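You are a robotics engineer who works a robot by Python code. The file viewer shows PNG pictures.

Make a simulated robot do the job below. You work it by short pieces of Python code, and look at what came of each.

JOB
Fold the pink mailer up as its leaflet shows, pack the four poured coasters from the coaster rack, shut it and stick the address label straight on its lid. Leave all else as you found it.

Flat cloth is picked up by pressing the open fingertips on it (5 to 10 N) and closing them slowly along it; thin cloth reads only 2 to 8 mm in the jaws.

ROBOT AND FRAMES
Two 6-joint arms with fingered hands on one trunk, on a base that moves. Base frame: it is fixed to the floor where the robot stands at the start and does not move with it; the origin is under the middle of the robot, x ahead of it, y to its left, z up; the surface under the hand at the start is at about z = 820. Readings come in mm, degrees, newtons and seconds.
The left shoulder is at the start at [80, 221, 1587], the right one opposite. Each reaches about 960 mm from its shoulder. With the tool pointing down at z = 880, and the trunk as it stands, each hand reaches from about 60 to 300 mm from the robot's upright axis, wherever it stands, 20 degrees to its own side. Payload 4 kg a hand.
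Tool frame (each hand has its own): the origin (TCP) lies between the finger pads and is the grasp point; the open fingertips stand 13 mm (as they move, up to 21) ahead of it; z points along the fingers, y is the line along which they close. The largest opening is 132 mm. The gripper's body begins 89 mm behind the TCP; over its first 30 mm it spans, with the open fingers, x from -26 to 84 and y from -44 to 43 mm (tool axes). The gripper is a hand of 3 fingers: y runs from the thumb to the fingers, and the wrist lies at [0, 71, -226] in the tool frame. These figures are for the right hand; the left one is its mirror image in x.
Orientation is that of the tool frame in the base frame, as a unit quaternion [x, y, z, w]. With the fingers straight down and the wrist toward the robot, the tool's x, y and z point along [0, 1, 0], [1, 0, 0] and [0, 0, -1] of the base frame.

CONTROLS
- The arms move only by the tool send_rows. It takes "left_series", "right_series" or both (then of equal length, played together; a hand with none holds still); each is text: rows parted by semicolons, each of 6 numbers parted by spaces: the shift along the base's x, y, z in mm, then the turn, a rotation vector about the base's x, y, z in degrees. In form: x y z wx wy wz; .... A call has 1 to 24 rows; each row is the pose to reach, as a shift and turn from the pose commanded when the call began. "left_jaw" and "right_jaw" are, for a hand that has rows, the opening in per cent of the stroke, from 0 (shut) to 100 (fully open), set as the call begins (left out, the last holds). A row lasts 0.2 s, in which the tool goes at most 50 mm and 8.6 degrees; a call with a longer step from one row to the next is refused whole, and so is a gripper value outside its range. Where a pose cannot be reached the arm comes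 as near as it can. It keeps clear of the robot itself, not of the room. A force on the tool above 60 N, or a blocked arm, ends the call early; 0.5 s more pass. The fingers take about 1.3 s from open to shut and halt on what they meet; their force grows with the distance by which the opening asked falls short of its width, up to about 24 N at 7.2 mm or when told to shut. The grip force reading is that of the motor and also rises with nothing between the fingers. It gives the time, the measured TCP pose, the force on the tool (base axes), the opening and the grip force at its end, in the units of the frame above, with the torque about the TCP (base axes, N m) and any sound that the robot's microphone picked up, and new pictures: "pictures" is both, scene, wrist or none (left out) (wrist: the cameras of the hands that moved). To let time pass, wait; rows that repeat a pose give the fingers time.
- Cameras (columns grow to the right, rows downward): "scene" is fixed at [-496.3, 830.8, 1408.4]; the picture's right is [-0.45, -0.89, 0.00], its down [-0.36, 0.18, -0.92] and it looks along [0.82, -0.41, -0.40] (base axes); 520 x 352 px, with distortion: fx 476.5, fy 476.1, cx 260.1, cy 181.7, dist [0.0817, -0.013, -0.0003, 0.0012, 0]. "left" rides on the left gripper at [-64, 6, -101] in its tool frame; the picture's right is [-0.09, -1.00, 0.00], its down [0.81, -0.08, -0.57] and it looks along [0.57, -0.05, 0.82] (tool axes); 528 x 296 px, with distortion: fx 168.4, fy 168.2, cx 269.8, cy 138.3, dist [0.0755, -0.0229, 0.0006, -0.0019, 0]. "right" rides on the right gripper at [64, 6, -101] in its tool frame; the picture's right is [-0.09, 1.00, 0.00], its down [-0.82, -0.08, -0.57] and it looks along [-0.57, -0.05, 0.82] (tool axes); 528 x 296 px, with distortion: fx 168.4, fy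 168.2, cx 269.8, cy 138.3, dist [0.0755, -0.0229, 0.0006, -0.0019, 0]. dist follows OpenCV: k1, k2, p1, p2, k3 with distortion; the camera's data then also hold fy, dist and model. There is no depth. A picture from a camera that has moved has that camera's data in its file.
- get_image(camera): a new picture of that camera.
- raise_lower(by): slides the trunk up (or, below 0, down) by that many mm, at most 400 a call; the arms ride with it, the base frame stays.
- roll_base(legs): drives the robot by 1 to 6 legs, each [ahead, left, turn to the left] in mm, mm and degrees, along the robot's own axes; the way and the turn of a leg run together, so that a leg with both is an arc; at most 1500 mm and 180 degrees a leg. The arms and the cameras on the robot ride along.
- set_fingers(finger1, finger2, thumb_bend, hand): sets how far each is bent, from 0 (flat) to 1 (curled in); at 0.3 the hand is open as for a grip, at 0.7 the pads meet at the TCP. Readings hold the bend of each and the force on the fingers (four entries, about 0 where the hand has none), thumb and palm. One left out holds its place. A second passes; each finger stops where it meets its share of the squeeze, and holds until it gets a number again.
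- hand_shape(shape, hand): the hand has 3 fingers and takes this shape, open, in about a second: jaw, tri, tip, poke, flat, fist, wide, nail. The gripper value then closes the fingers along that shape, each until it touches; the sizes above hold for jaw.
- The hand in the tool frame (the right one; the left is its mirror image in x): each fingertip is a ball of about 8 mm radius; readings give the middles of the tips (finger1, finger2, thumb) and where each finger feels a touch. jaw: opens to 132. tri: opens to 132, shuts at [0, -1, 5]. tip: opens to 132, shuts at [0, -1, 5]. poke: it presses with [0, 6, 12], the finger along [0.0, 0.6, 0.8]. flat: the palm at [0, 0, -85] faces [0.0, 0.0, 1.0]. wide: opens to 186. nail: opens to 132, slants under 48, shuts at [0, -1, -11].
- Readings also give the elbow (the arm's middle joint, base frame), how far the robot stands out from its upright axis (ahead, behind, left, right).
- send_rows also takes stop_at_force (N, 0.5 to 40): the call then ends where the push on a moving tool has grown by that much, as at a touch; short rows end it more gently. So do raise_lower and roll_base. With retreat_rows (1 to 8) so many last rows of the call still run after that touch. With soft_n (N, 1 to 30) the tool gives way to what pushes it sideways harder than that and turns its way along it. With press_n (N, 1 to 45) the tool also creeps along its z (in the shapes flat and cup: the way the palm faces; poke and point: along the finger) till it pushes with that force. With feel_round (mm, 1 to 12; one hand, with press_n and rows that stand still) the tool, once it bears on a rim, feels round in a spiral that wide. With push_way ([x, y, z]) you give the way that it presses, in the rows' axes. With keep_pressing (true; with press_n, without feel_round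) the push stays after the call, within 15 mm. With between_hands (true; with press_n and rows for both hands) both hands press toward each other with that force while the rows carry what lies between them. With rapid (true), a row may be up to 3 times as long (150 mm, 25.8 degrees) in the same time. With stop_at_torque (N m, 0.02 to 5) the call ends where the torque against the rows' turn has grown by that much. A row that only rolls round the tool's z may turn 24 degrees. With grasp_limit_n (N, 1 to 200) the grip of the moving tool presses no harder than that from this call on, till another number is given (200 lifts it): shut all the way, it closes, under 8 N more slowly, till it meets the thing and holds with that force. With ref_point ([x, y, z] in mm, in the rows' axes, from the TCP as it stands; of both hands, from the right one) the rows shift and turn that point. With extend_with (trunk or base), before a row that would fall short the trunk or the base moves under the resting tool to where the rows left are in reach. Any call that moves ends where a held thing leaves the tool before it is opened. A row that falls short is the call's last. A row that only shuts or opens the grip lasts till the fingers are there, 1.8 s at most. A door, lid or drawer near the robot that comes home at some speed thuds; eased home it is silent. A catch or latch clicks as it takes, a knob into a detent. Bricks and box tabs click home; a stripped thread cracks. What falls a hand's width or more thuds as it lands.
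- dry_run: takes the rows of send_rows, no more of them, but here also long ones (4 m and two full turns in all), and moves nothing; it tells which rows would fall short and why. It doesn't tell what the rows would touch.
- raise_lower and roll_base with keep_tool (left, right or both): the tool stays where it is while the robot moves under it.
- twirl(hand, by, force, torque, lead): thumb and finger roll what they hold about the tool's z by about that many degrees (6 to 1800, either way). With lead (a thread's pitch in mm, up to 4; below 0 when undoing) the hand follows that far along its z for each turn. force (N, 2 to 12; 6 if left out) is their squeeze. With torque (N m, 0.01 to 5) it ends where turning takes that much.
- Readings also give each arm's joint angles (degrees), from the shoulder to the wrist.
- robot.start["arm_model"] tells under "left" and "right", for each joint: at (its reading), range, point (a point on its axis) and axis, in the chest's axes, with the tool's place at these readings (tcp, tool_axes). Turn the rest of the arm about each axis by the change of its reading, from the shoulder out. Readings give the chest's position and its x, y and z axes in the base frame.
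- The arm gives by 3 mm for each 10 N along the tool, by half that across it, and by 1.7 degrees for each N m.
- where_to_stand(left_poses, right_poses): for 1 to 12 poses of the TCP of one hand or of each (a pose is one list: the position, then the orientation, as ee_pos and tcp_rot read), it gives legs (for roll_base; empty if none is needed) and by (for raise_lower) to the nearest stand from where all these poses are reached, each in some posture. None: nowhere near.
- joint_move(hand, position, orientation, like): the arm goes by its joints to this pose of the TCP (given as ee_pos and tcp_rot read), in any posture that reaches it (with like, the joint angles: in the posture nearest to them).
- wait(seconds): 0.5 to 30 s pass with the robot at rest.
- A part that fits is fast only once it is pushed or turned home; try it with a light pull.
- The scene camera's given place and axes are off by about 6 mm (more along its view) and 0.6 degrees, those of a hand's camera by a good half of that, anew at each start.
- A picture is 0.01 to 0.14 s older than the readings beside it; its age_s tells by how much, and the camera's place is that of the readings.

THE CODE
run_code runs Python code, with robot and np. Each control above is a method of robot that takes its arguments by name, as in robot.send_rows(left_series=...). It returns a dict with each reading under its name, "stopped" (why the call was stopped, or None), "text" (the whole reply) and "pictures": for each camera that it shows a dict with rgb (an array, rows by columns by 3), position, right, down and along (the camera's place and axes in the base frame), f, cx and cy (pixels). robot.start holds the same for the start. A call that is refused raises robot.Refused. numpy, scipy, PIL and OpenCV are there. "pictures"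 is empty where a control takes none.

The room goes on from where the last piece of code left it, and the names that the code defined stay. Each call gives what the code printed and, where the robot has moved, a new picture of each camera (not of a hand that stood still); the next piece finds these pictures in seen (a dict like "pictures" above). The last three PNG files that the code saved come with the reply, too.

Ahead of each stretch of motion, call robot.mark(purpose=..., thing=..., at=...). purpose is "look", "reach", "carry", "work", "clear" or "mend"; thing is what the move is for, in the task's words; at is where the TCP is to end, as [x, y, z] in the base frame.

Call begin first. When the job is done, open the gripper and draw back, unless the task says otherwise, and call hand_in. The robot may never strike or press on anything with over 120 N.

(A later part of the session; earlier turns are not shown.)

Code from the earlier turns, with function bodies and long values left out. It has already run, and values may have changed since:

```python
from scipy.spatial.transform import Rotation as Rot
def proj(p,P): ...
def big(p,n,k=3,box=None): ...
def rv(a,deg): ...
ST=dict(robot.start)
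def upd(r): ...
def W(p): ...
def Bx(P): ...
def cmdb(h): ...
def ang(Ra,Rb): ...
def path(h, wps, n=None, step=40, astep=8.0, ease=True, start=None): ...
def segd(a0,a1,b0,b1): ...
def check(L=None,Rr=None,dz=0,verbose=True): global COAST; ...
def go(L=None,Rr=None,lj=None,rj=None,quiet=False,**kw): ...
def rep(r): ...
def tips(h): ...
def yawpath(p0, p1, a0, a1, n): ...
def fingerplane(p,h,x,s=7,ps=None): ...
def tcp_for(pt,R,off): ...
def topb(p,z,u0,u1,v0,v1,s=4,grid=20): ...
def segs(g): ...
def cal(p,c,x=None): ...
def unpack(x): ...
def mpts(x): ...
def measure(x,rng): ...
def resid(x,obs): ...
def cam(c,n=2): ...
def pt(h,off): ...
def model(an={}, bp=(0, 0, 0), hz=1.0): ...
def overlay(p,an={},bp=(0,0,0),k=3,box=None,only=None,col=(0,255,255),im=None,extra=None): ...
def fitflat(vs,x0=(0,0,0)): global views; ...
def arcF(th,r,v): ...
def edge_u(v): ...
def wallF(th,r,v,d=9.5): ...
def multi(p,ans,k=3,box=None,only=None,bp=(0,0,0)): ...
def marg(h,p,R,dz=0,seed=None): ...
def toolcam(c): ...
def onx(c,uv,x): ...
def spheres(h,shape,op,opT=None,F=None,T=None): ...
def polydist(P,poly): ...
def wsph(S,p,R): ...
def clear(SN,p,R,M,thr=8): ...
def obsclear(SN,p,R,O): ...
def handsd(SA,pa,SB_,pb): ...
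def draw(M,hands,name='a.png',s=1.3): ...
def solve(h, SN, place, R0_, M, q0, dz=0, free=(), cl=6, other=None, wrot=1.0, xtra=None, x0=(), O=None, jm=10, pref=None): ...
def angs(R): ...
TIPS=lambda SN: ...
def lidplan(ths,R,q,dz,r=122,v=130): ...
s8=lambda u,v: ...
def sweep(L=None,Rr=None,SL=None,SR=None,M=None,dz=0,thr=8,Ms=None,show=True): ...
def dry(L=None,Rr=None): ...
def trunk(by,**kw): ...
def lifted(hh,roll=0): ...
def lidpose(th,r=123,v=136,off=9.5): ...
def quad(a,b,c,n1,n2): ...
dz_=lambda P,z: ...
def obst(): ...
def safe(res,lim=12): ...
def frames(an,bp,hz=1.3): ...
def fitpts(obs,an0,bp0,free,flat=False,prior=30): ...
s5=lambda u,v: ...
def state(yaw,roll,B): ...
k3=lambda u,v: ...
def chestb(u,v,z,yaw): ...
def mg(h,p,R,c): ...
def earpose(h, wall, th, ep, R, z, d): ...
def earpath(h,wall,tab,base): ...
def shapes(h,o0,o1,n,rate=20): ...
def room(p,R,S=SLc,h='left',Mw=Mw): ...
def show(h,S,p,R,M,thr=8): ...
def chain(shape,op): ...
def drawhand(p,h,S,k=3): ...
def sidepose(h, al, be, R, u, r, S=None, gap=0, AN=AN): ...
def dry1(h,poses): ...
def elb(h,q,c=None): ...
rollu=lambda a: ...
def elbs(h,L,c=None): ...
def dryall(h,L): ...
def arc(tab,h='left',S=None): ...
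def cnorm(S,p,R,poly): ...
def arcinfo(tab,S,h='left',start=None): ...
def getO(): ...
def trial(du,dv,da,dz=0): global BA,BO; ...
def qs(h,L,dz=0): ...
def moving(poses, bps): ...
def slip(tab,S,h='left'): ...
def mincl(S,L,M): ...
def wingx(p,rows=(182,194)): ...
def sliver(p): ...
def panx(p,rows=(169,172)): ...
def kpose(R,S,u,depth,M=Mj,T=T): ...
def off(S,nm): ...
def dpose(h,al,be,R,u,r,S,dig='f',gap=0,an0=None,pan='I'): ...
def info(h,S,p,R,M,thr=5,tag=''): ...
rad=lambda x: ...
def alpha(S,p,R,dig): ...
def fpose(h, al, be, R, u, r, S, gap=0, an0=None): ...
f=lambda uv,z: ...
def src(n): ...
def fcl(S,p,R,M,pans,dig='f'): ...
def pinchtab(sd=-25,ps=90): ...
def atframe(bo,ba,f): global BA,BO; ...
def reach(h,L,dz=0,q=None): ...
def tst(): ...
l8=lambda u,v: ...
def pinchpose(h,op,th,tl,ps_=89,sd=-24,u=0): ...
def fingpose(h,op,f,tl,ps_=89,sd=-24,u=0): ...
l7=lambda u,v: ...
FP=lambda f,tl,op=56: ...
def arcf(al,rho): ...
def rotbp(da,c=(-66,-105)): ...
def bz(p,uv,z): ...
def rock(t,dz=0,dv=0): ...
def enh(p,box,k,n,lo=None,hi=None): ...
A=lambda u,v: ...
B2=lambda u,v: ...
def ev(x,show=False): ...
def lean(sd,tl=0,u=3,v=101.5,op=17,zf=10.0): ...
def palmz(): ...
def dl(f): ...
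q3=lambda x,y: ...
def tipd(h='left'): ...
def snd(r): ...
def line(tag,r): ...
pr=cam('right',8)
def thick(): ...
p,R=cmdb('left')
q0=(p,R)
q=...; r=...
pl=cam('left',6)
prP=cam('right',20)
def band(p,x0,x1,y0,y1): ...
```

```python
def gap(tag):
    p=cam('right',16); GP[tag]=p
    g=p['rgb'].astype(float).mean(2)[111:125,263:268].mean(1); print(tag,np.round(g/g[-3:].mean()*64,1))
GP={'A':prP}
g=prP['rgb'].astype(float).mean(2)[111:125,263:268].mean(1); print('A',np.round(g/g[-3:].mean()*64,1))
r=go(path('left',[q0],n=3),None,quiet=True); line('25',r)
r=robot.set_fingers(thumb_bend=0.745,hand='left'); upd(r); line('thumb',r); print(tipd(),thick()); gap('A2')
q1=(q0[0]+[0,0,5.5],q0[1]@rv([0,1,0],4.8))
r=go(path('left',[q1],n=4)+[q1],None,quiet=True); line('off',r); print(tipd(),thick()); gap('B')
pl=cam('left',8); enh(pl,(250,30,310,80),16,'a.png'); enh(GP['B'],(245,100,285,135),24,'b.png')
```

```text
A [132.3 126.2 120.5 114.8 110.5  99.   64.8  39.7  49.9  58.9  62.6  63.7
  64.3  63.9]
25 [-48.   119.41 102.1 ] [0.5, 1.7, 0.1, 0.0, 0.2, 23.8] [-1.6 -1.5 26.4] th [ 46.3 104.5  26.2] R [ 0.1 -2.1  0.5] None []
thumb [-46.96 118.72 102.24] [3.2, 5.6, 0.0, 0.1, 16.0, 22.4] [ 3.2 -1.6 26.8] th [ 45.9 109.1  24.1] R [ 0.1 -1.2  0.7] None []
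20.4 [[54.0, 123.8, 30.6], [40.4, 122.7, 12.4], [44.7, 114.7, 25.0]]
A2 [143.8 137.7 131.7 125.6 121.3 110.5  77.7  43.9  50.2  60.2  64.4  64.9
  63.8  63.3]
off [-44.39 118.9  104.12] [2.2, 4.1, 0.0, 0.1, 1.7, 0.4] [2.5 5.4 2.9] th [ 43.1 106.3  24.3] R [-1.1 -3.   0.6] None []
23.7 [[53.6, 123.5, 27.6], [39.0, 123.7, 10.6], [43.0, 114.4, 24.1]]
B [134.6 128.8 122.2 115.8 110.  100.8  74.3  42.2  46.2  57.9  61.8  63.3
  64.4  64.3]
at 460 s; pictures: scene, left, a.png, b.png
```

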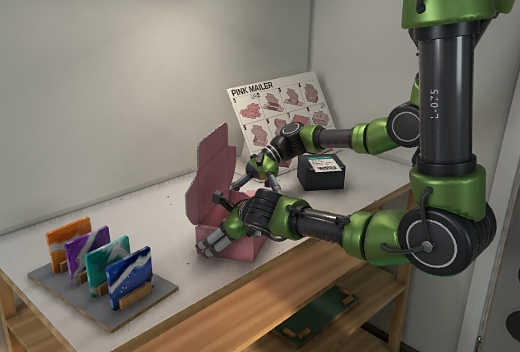

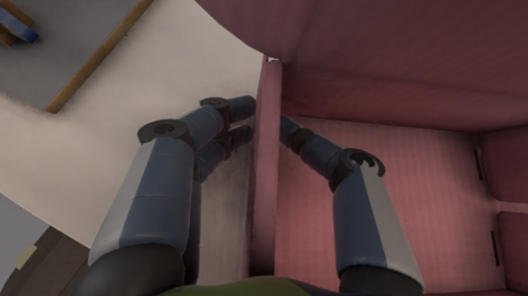

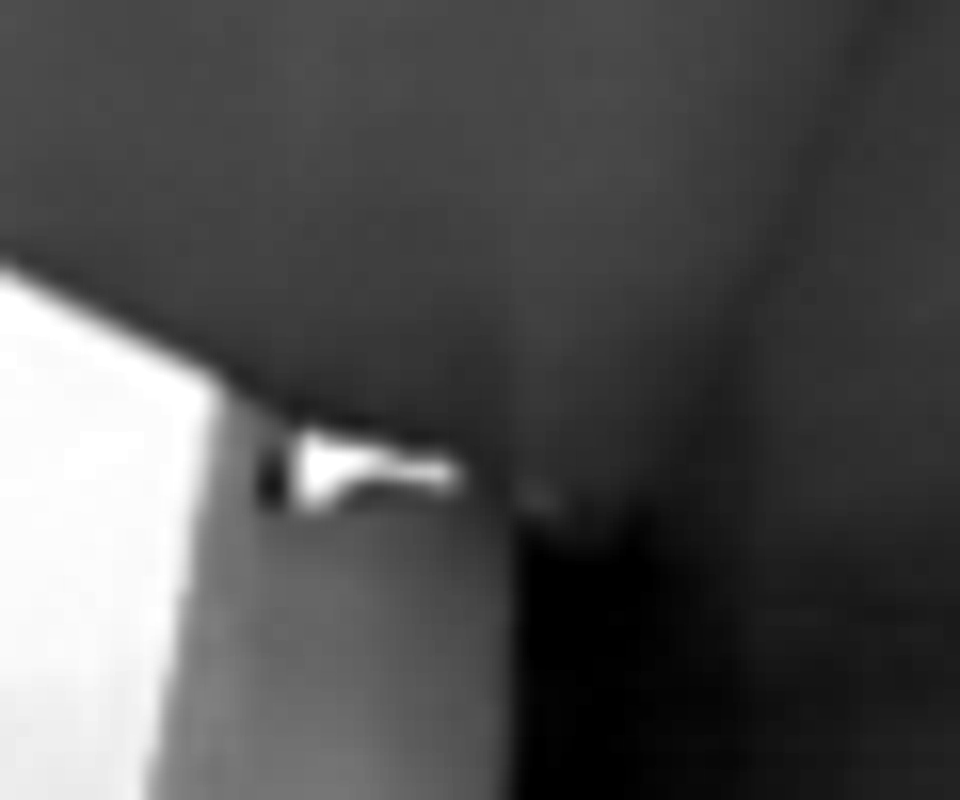

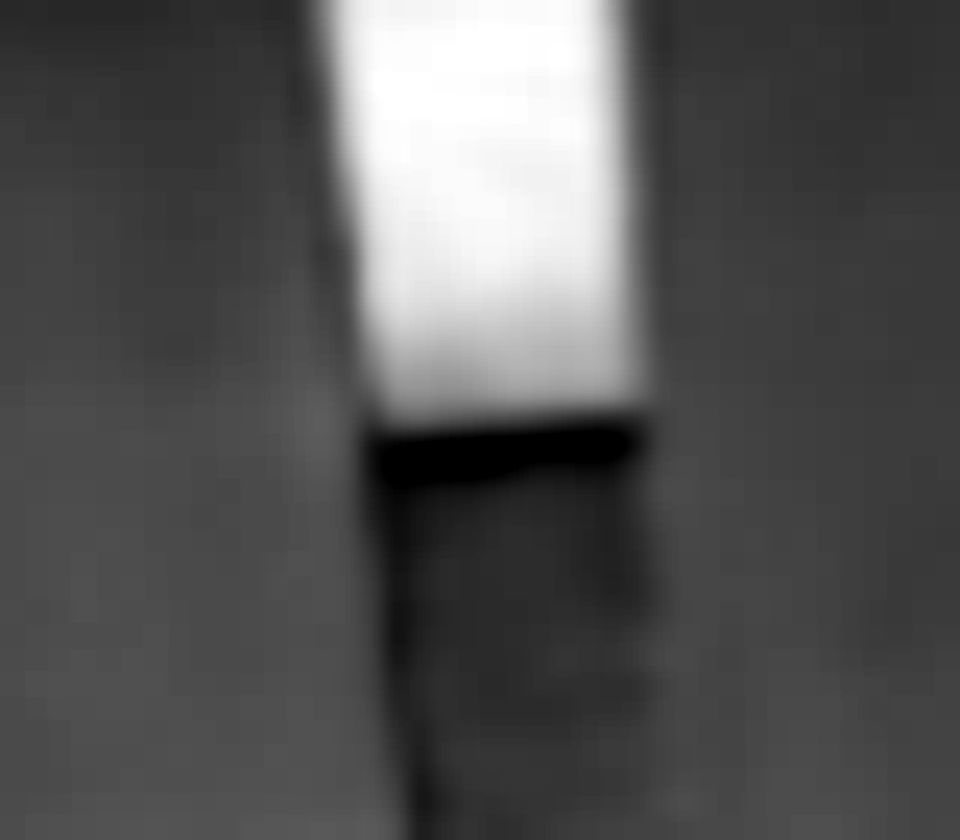

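```python
def mixq(a,b,t): return (a[0]+(b[0]-a[0])*t, a[1]@Rot.from_rotvec(Rot.from_matrix(a[1].T@b[1]).as_rotvec()*t).as_matrix())
qa=mixq(q1,q0,0.25)
r=go([qa,qa],None,quiet=True); line('anchor',r); print(tipd())
prB=cam('right',6); print(ST['right_opening'],ST['right_fingertips'])
r=go(None,[cmdb('right')]*3,rj=75,grasp_limit_n=20); print(ST['right_fingertips'])
pr=cam('right',6); pl=cam('left',6)
big(prB,'a.png',4,(140,50,400,210)); big(pr,'b.png',4,(140,50,400,210)); enh(pl,(250,30,310,80),16,'c.png')
```

```text
anchor [-45.81 118.25 102.7 ] [2.4, 4.7, 0.0, 0.0, 4.6, 2.4] [2.3 3.5 6.1] th [ 43.4 107.5  24.6] R [-0.  -2.1  0.7] None []
22.2
132.4 [[12.2, 74.6, 4.6], [-12.9, 77.9, 4.7], [0.4, -76.3, 2.7]]
t 463.8 stopped: None chest z 1451.2
  left box [ 42.  112.2  24. ] err [0.1 0.8 2. ] 0.3 F [1.7 2.  6.9] open 10.6 ff [2.3, 4.4, 0.1, 0.0, 4.9, 2.4]
  right box [ -1.3 -84.2  35.5] err [-1.8 -0.5 -0.7] 0.2 F [-0.8 -1.2  0.3] open 132.4 ff [2.9, 2.0, 0.0, 0.0, 4.0, 0.0]
     left_mean force: [-0.33, 2.76, 6.5]
     left_touch: [[-11.0, 11.3, 5.3], [11.2, 11.4, 7.4], [0.3, 1.3, 0.6]]
     right_mean force: [0.25, -0.73, 0.17]
     right_touch: [[11.3, 66.5, -1.0], [-14.4, 67.3, -16.6], [-0.5, -66.9, -8.3]]
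     right joints allow a turn about the tool's z of: [10.0, -60.0]
     stops so far: 1, the hardest at 64 N
[[12.2, 74.6, 4.6], [-11.8, 77.3, 2.5], [0.3, -76.9, 2.0]]
at 464 s; pictures: scene, a.png, b.png, c.png
```

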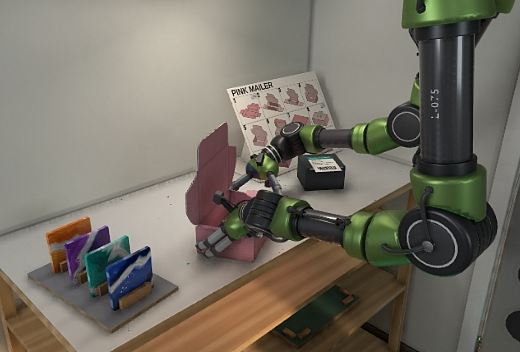

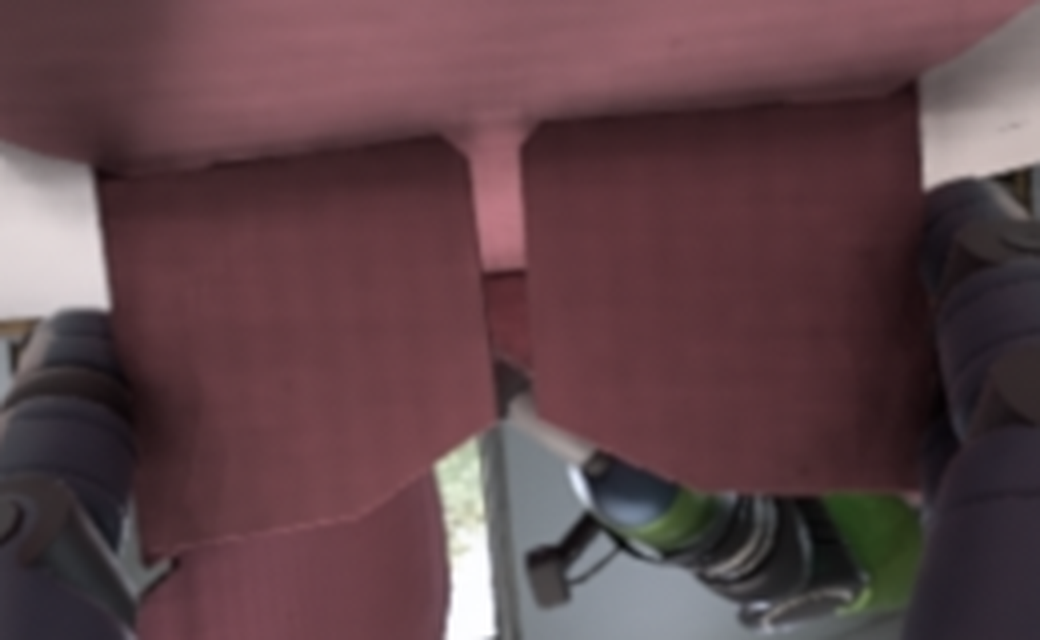

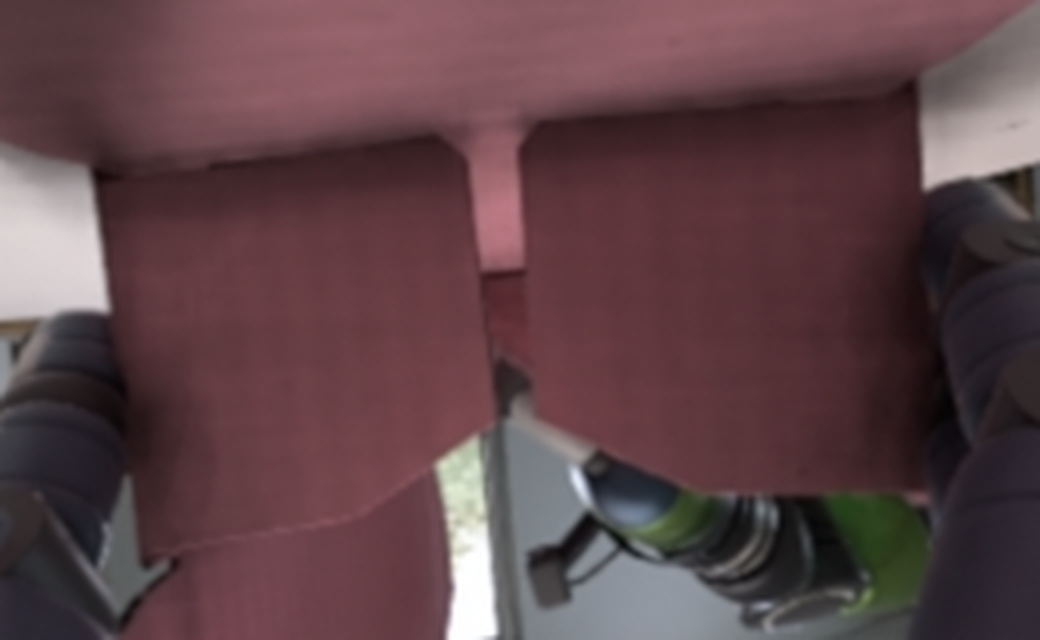

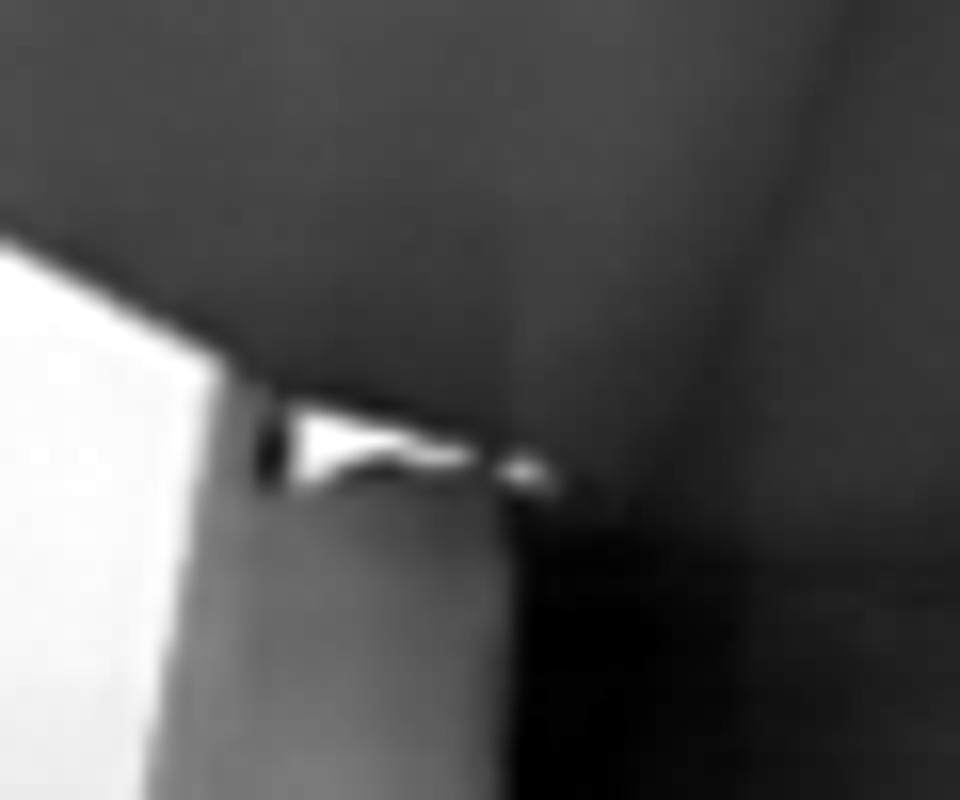

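```python
r=robot.set_fingers(thumb_bend=0.715,hand='left'); upd(r); line('thumb',r); print(tipd())
r=go(None,[cmdb('right')]*3,rj=79); print(ST['right_fingertips'])
pr=cam('right',6); pl=cam('left',6)
big(pr,'b.png',4,(140,50,400,210)); enh(pl,(250,30,310,80),16,'c.png')
```

```text
thumb [-46.59 118.03 104.38] [1.8, 3.6, 0.1, 0.0, 1.0, 4.1] [1.4 3.5 7.1] th [44.7 97.3 23.4] R [-1.  -3.1 -0.8] None []
32.6
t 467.1 stopped: None chest z 1451.2
  left box [ 42.  112.4  23.6] err [0.1 1.  1.6] 0.5 F [1.4 2.5 6.3] open 17.7 ff [1.0, 2.8, 0.1, 0.1, 1.1, 4.6]
  right box [ -1.  -84.1  35.5] err [-1.5 -0.5 -0.7] 0.2 F [-0.7 -1.1  1.1] open 144.7 ff [0.5, 0.7, 0.0, 0.0, 1.3, 0.0]
     left_mean force: [-0.69, 2.99, 6.36]
     left_touch: [[-10.6, 9.2, 5.2], [11.7, 9.6, 6.3], [0.1, -7.1, 5.6]]
     right_mean force: [0.27, -1.02, -0.19]
     right_touch: [[11.0, 70.7, -1.6], [-13.7, 71.7, -20.0], [-3.4, -69.0, -14.2]]
     right joints allow a turn about the tool's z of: [10.0, -60.0]
     stops so far: 1, the hardest at 64 N
[[11.4, 78.6, 1.6], [-11.6, 83.6, 0.1], [0.3, -83.1, -0.3]]
at 467 s; pictures: scene, right, left, b.png, c.png
```

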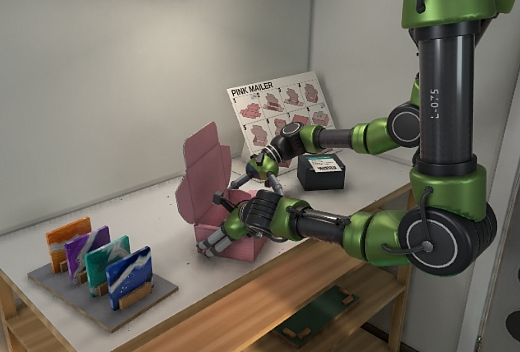

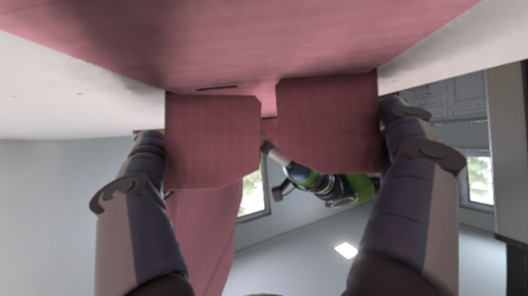

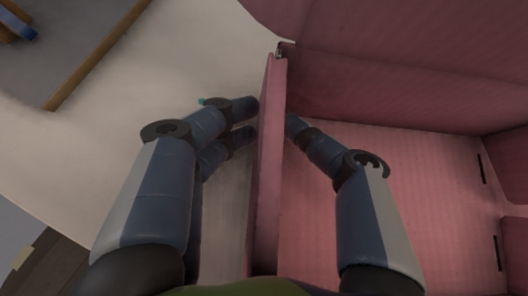

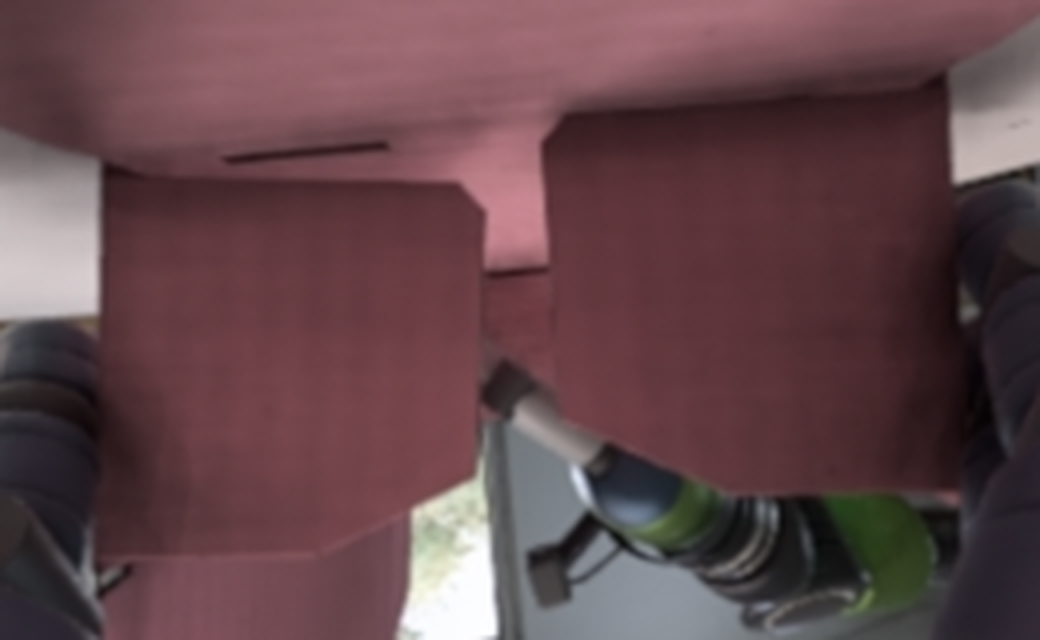

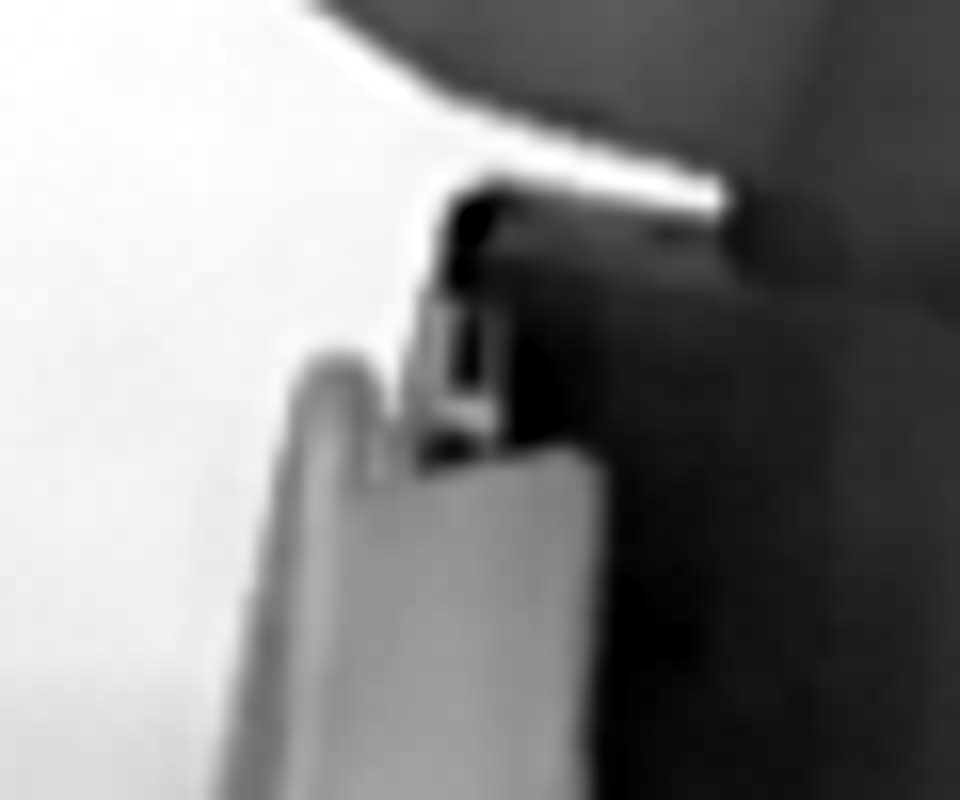

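```python
r=go(None,[cmdb('right')]*3,rj=75.5); print(ST['right_fingertips'],ST['right_bend'])
pr=cam('right',6); pl=cam('left',6)
big(pr,'b.png',4,(140,50,400,210)); enh(pl,(250,30,310,80),16,'c.png')
```

```text
t 467.9 stopped: None chest z 1451.8
  left box [ 41.9 112.4  23.6] err [0.  1.  1.6] 0.5 F [1.9 2.5 5.9] open 17.7 ff [1.2, 2.9, 0.0, 0.0, 0.9, 4.6]
  right box [ -1.2 -84.7  34.9] err [-1.7 -1.  -1.3] 0.1 F [-2.6 -2.8  2.1] open 134.9 ff [1.5, 3.2, 0.0, 0.0, 2.0, 0.1]
     left_mean force: [-0.31, 2.88, 5.84]
     left_touch: [[-11.2, 9.2, 4.6], [11.4, 10.1, 6.1], [0.1, -7.3, 4.7]]
     right_mean force: [0.6, -2.17, 1.31]
     right_touch: [[11.1, 70.9, -1.0], [-12.5, 69.0, -18.1], [-4.0, -66.2, -12.0]]
     right joints allow a turn about the tool's z of: [10.0, -60.0]
     stops so far: 1, the hardest at 64 N
[[12.6, 76.9, 2.8], [-11.7, 81.0, 2.2], [0.4, -77.7, 1.8]] [0.27, 0.24, 0.31]
at 468 s; pictures: scene, right, b.png, c.png
```

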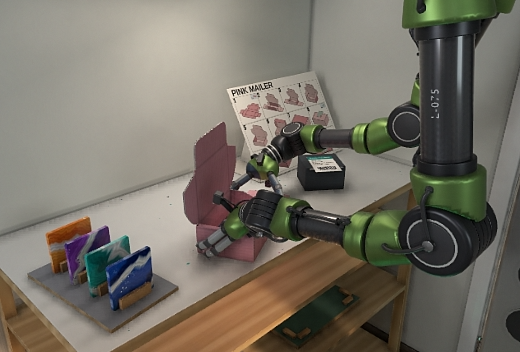

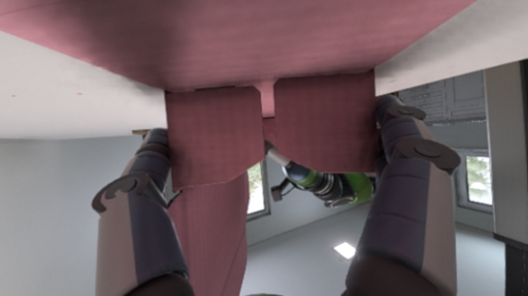

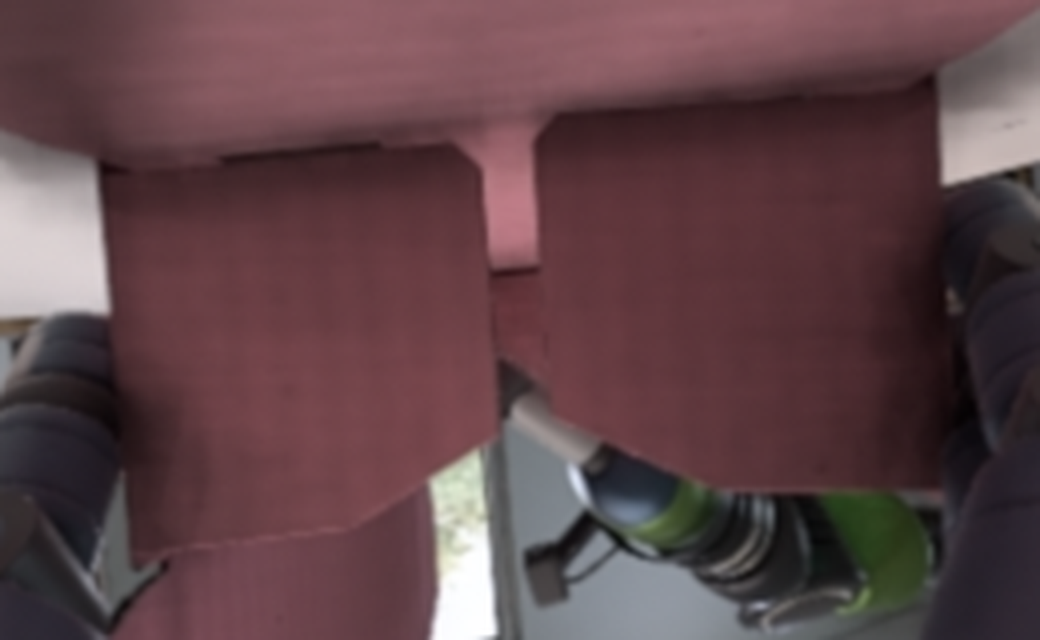

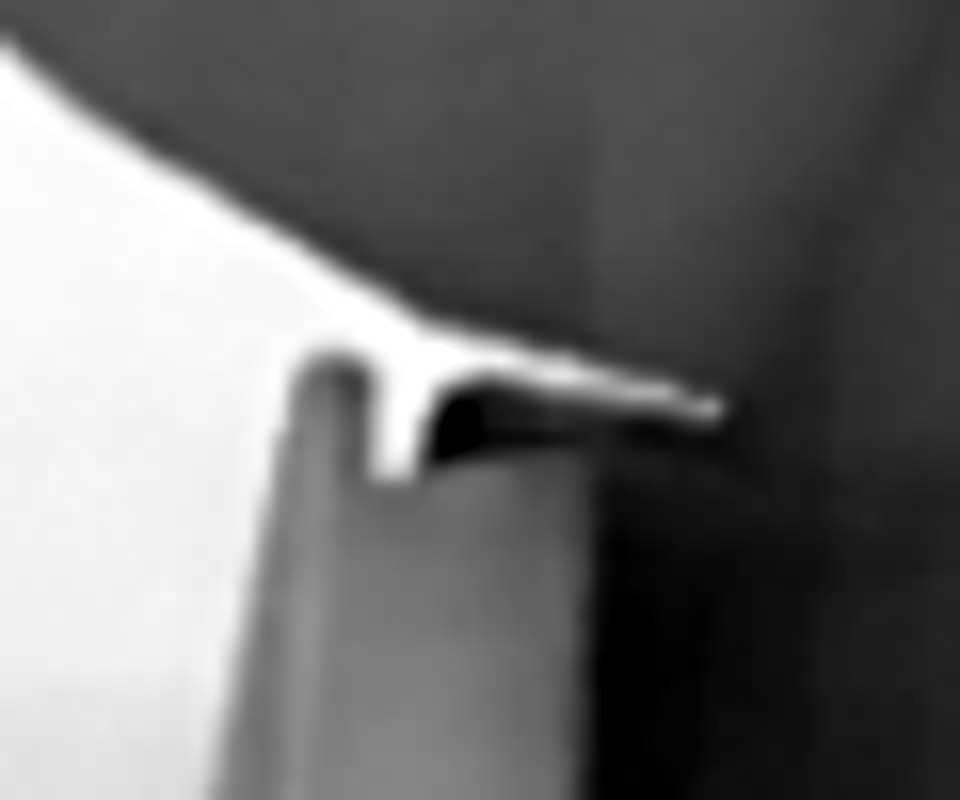

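```python
r=robot.set_fingers(thumb_bend=0.728,hand='left'); upd(r); line('thumb',r); print(tipd())
qb=mixq(q1,q0,0.5)
r=go([qb,qb],None,quiet=True); line('anchor',r); print(tipd())
p,R=cmdb('right')
r=go(None,[(p+[-0.8,0,0],R),(p+[-1.6,0,0],R),(p+[-1.6,0,0],R)],rj=77.3); print(ST['right_fingertips'],ST['right_bend'])
pr=cam('right',6); pl=cam('left',6)
big(pr,'b.png',4,(140,50,400,210)); enh(pl,(250,30,310,80),16,'c.png')
```

```text
thumb [-45.77 118.11 102.3 ] [2.0, 4.4, 0.0, 0.1, 3.9, 3.7] [0.9 1.5 5.4] th [ 45.2 105.5  21.7] R [-2.4 -3.   0.7] None []
21.5
anchor [-46.39 117.78 101.36] [2.4, 4.8, 0.0, 0.0, 3.5, 10.3] [ 1.4  4.2 12.4] th [ 45.4 105.4  21.6] R [-1.1 -3.5  1. ] None []
23.2
t 470.9 stopped: None chest z 1450.7
  left box [ 42.1 111.8  23.4] err [0.2 0.4 2.8] 1.2 F [ 0.4  3.  10.5] open 10.1 ff [2.0, 4.4, 0.0, 0.0, 4.2, 9.6]
  right box [ -1.5 -84.2  34.8] err [-0.4 -0.6 -1.4] 0.2 F [ 0.6 -0.4 -0.9] open 144.3 ff [0.0, 0.3, 0.1, 0.0, 1.0, 0.0]
     left_touch: [[-11.6, 9.2, 5.1], [12.5, 10.6, 5.5], [-0.2, -0.3, 3.0]]
     right_touch: [-, -, [-4.1, -67.7, -13.1]]
     right joints allow a turn about the tool's z of: [10.0, -70.0]
     stops so far: 1, the hardest at 64 N
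[[11.9, 78.4, 1.8], [-12.0, 81.7, 1.3], [0.3, -82.3, 0.5]] [0.26, 0.22, 0.29]
at 471 s; pictures: scene, right, left, b.png, c.png
```

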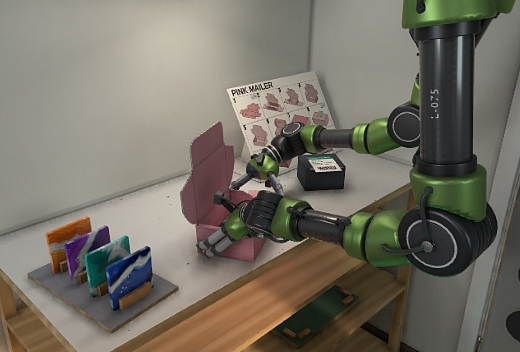

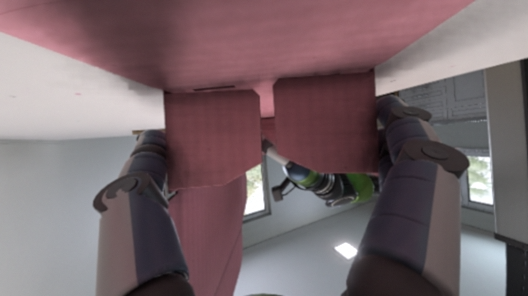

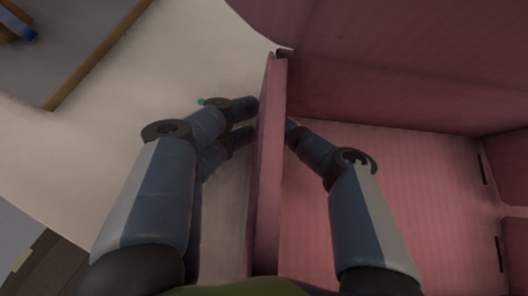

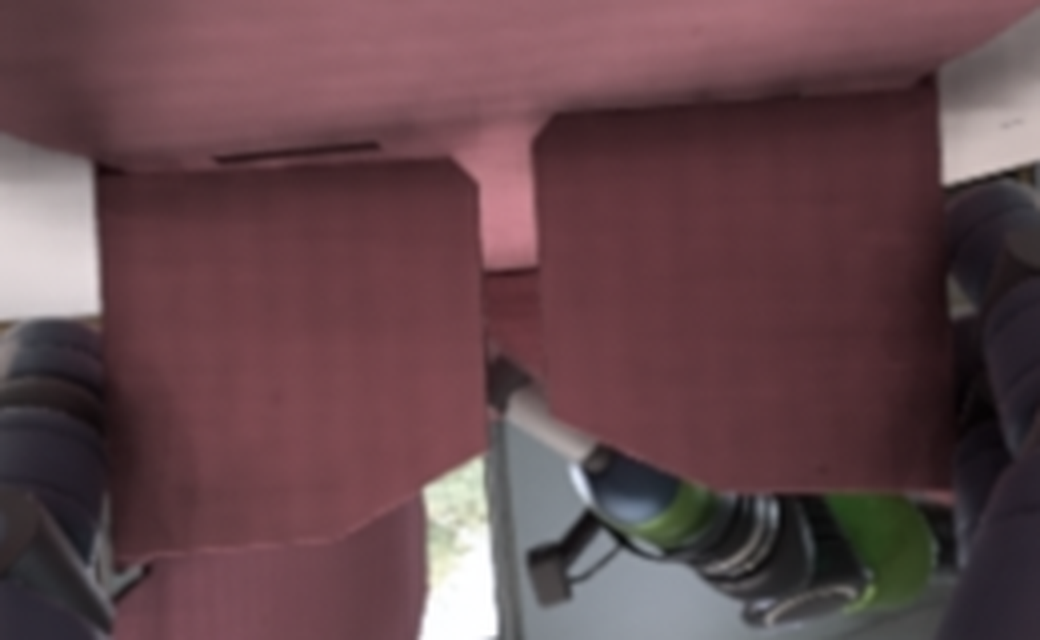

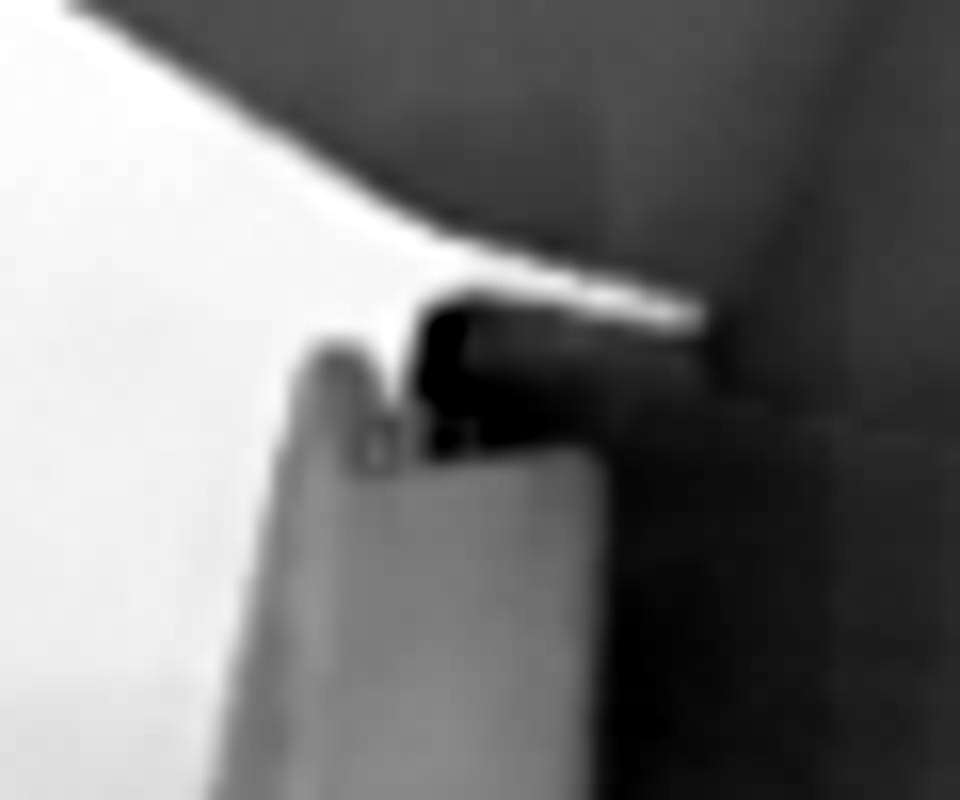

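```python
r=robot.set_fingers(thumb_bend=0.70,hand='left'); upd(r); line('thumb',r); print(tipd())
p,R=cmdb('right')
r=go(None,[(p+[-0.8,0,0],R),(p+[-1.6,0,0],R),(p+[-1.6,0,0],R)]); print(ST['right_fingertips'],ST['right_bend'],tipd())
pr=cam('right',6); pl=cam('left',6)
big(pr,'b.png',4,(140,50,400,210)); enh(pl,(250,30,310,80),16,'c.png')
```

```text
thumb [-46.22 117.41 101.25] [2.1, 4.0, 0.0, 0.1, 3.0, 10.0] [ 1.9  3.5 10.1] th [ 45.9 102.7  20.1] R [ 0.3 -2.   0.6] None []
23.7
t 473.2 stopped: None chest z 1453.1
  left box [ 42.2 111.7  23.5] err [0.3 0.3 2.9] 1.1 F [ 0.9  2.8 11.6] open 10.0 ff [2.1, 4.6, 0.0, 0.0, 5.0, 10.3]
  right box [ -2.2 -85.2  36. ] err [ 0.5 -1.6 -0.2] 0.2 F [ 0.6 -2.5 -0.4] open 143.0 ff [0.7, 0.6, 0.0, 0.1, 2.4, 0.0]
     left_touch: [[-10.8, 8.2, 5.8], [11.6, 10.4, 5.6], [0.2, -0.5, 3.5]]
     right_touch: [[11.4, 71.5, -2.2], [-13.8, 70.7, -18.1], [-4.3, -67.8, -13.6]]
     right joints allow a turn about the tool's z of: [10.0, -70.0]
     stops so far: 1, the hardest at 64 N
[[12.0, 79.3, 3.1], [-12.5, 82.8, -0.6], [0.6, -81.8, 0.8]] [0.26, 0.22, 0.29] 22.1
at 473 s; pictures: scene, b.png, c.png
```

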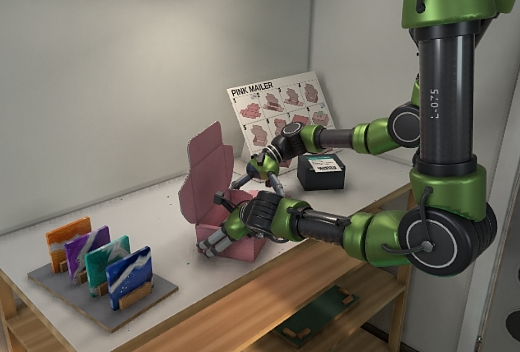

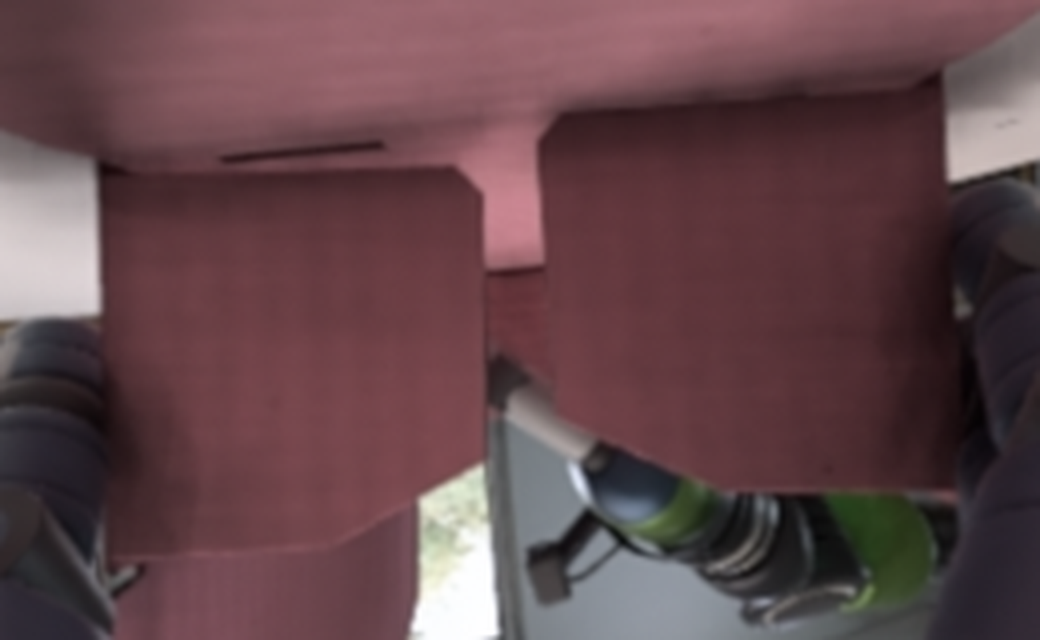

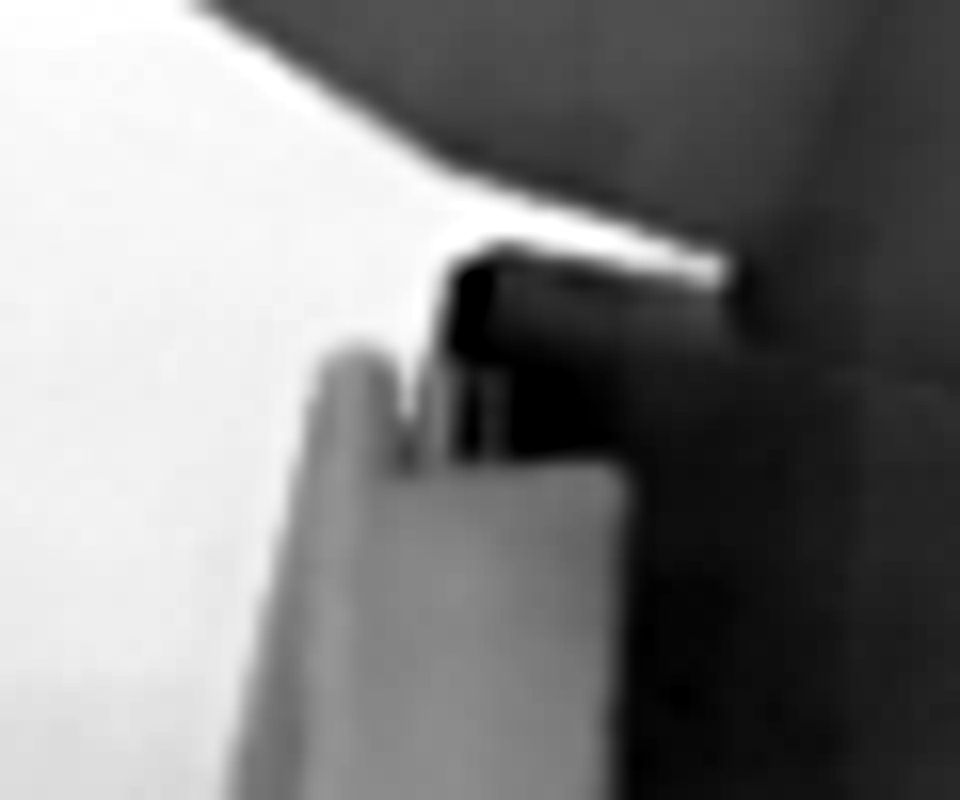

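```python
r=robot.set_fingers(thumb_bend=0.665,hand='left'); upd(r); line('thumb',r); print(tipd())
p,R=cmdb('right')
r=go(None,[(p+[-1.1,0,0],R),(p+[-2.2,0,0],R),(p+[-2.2,0,0],R)]); print(ST['right_fingertips'],ST['right_bend'],tipd())
pr=cam('right',6); pl=cam('left',6)
big(pr,'b.png',4,(140,50,400,210)); enh(pl,(250,30,310,80),16,'c.png')
```

```text
thumb [-46.23 117.06 101.89] [1.1, 3.2, 0.0, 0.0, 0.0, 10.0] [ 1.1  3.4 10.6] th [45.5 97.6 23.3] R [ 0.1 -2.1 -0.3] None []
28.9
t 475.5 stopped: None chest z 1453.1
  left box [ 42.1 111.5  23.9] err [0.2 0.1 3.2] 1.2 F [-0.1  4.5 10.1] open 15.3 ff [1.0, 2.5, 0.0, 0.1, 0.0, 10.6]
  right box [ -5.1 -86.4  37.5] err [-0.2 -2.8  1.3] 0.3 F [ 0.8 -3.5  0.4] open 145.7 ff [0.4, 0.3, 0.0, 0.1, 3.1, 0.1]
     left_touch: [[-10.6, 7.1, 4.5], [11.8, 7.7, 4.7], -]
     right_touch: [[11.1, 70.0, -1.3], [-13.6, 70.3, -17.6], [-2.4, -66.9, -13.5]]
     right joints allow a turn about the tool's z of: [10.0, -70.0]
     stops so far: 1, the hardest at 64 N
[[11.4, 79.5, 3.0], [-11.9, 82.5, -0.5], [0.9, -79.7, 0.4]] [0.26, 0.23, 0.31] 28.9
at 476 s; pictures: scene, right, left, b.png, c.png
```

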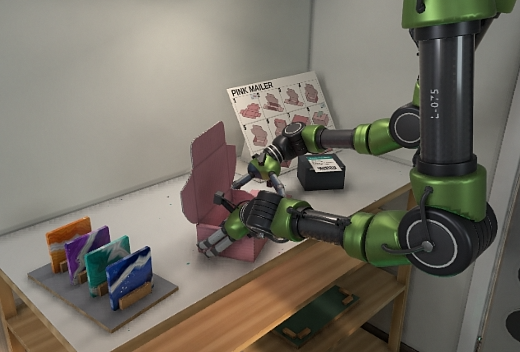

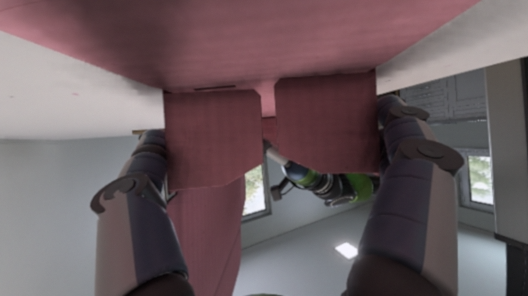

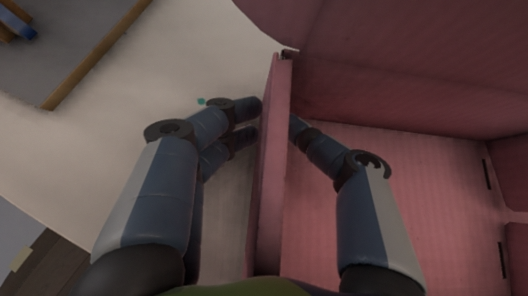

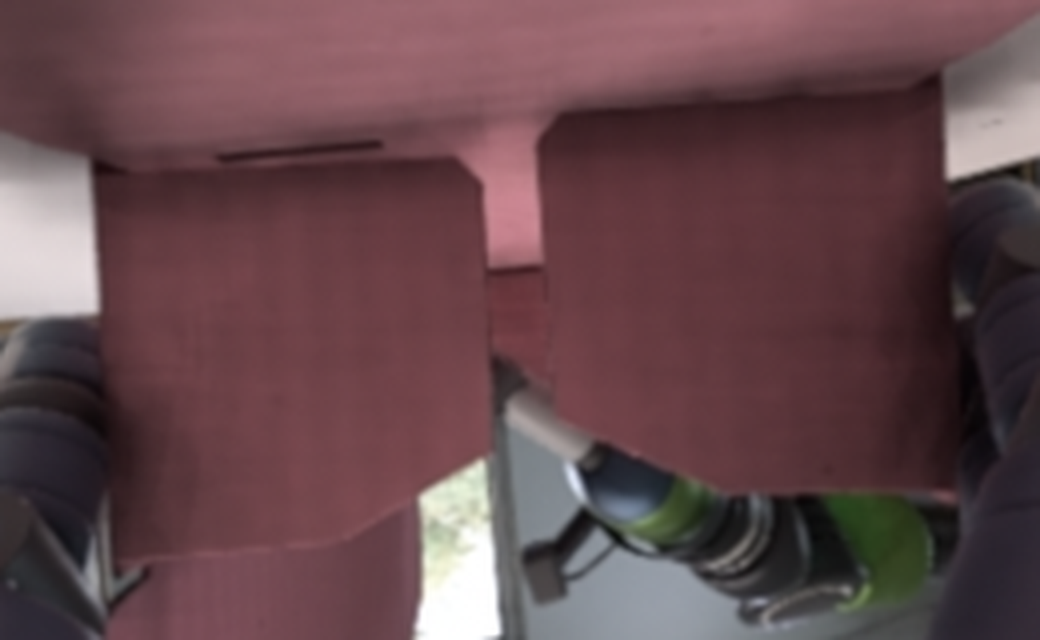

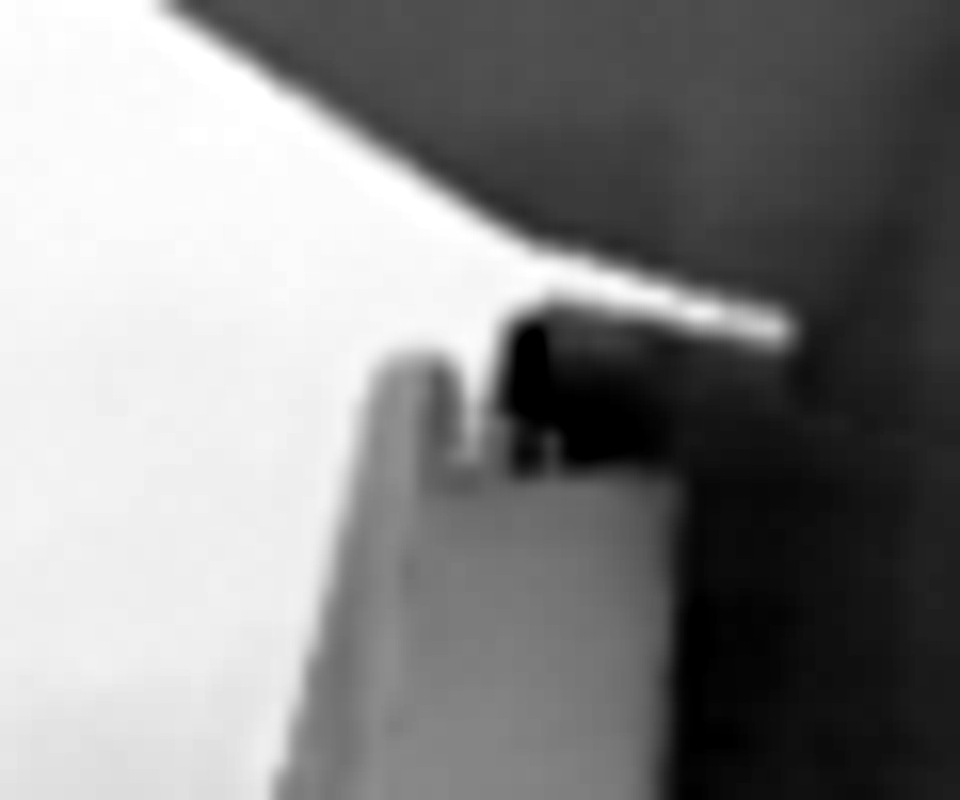

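```python
for t in (0.85,1.2):
    q=mixq(q1,q0,t)
    r=go([mixq(q1,q0,t-0.17),q,q],None,quiet=True); line(t,r); print('   ',np.round(tips('left')[1],1),ST['left_moment'])
    if snd(r): break
pl=cam('left',6); enh(pl,(250,30,310,80),16,'c.png')
```

```text
0.85 [-46.45 117.47 101.38] [0.5, 2.7, 0.0, 0.0, 0.0, 17.9] [-0.1  2.5 18.1] th [45.7 98.  23.3] R [-0.6 -4.5  1. ] None []
    [ 37.8 125.   10.6] [-1.13, 1.16, 0.0]
1.2 [-47.07 118.93  99.82] [0.3, 1.7, 0.0, 0.0, 0.1, 27.6] [-0.1 -1.3 29.7] th [ 47.9 100.6  24.9] R [-0.5 -3.6  1.3] None []
    [ 40.3 125.4  13.2] [-1.89, 1.99, 0.26]
at 478 s; pictures: scene, right, left, c.png
```

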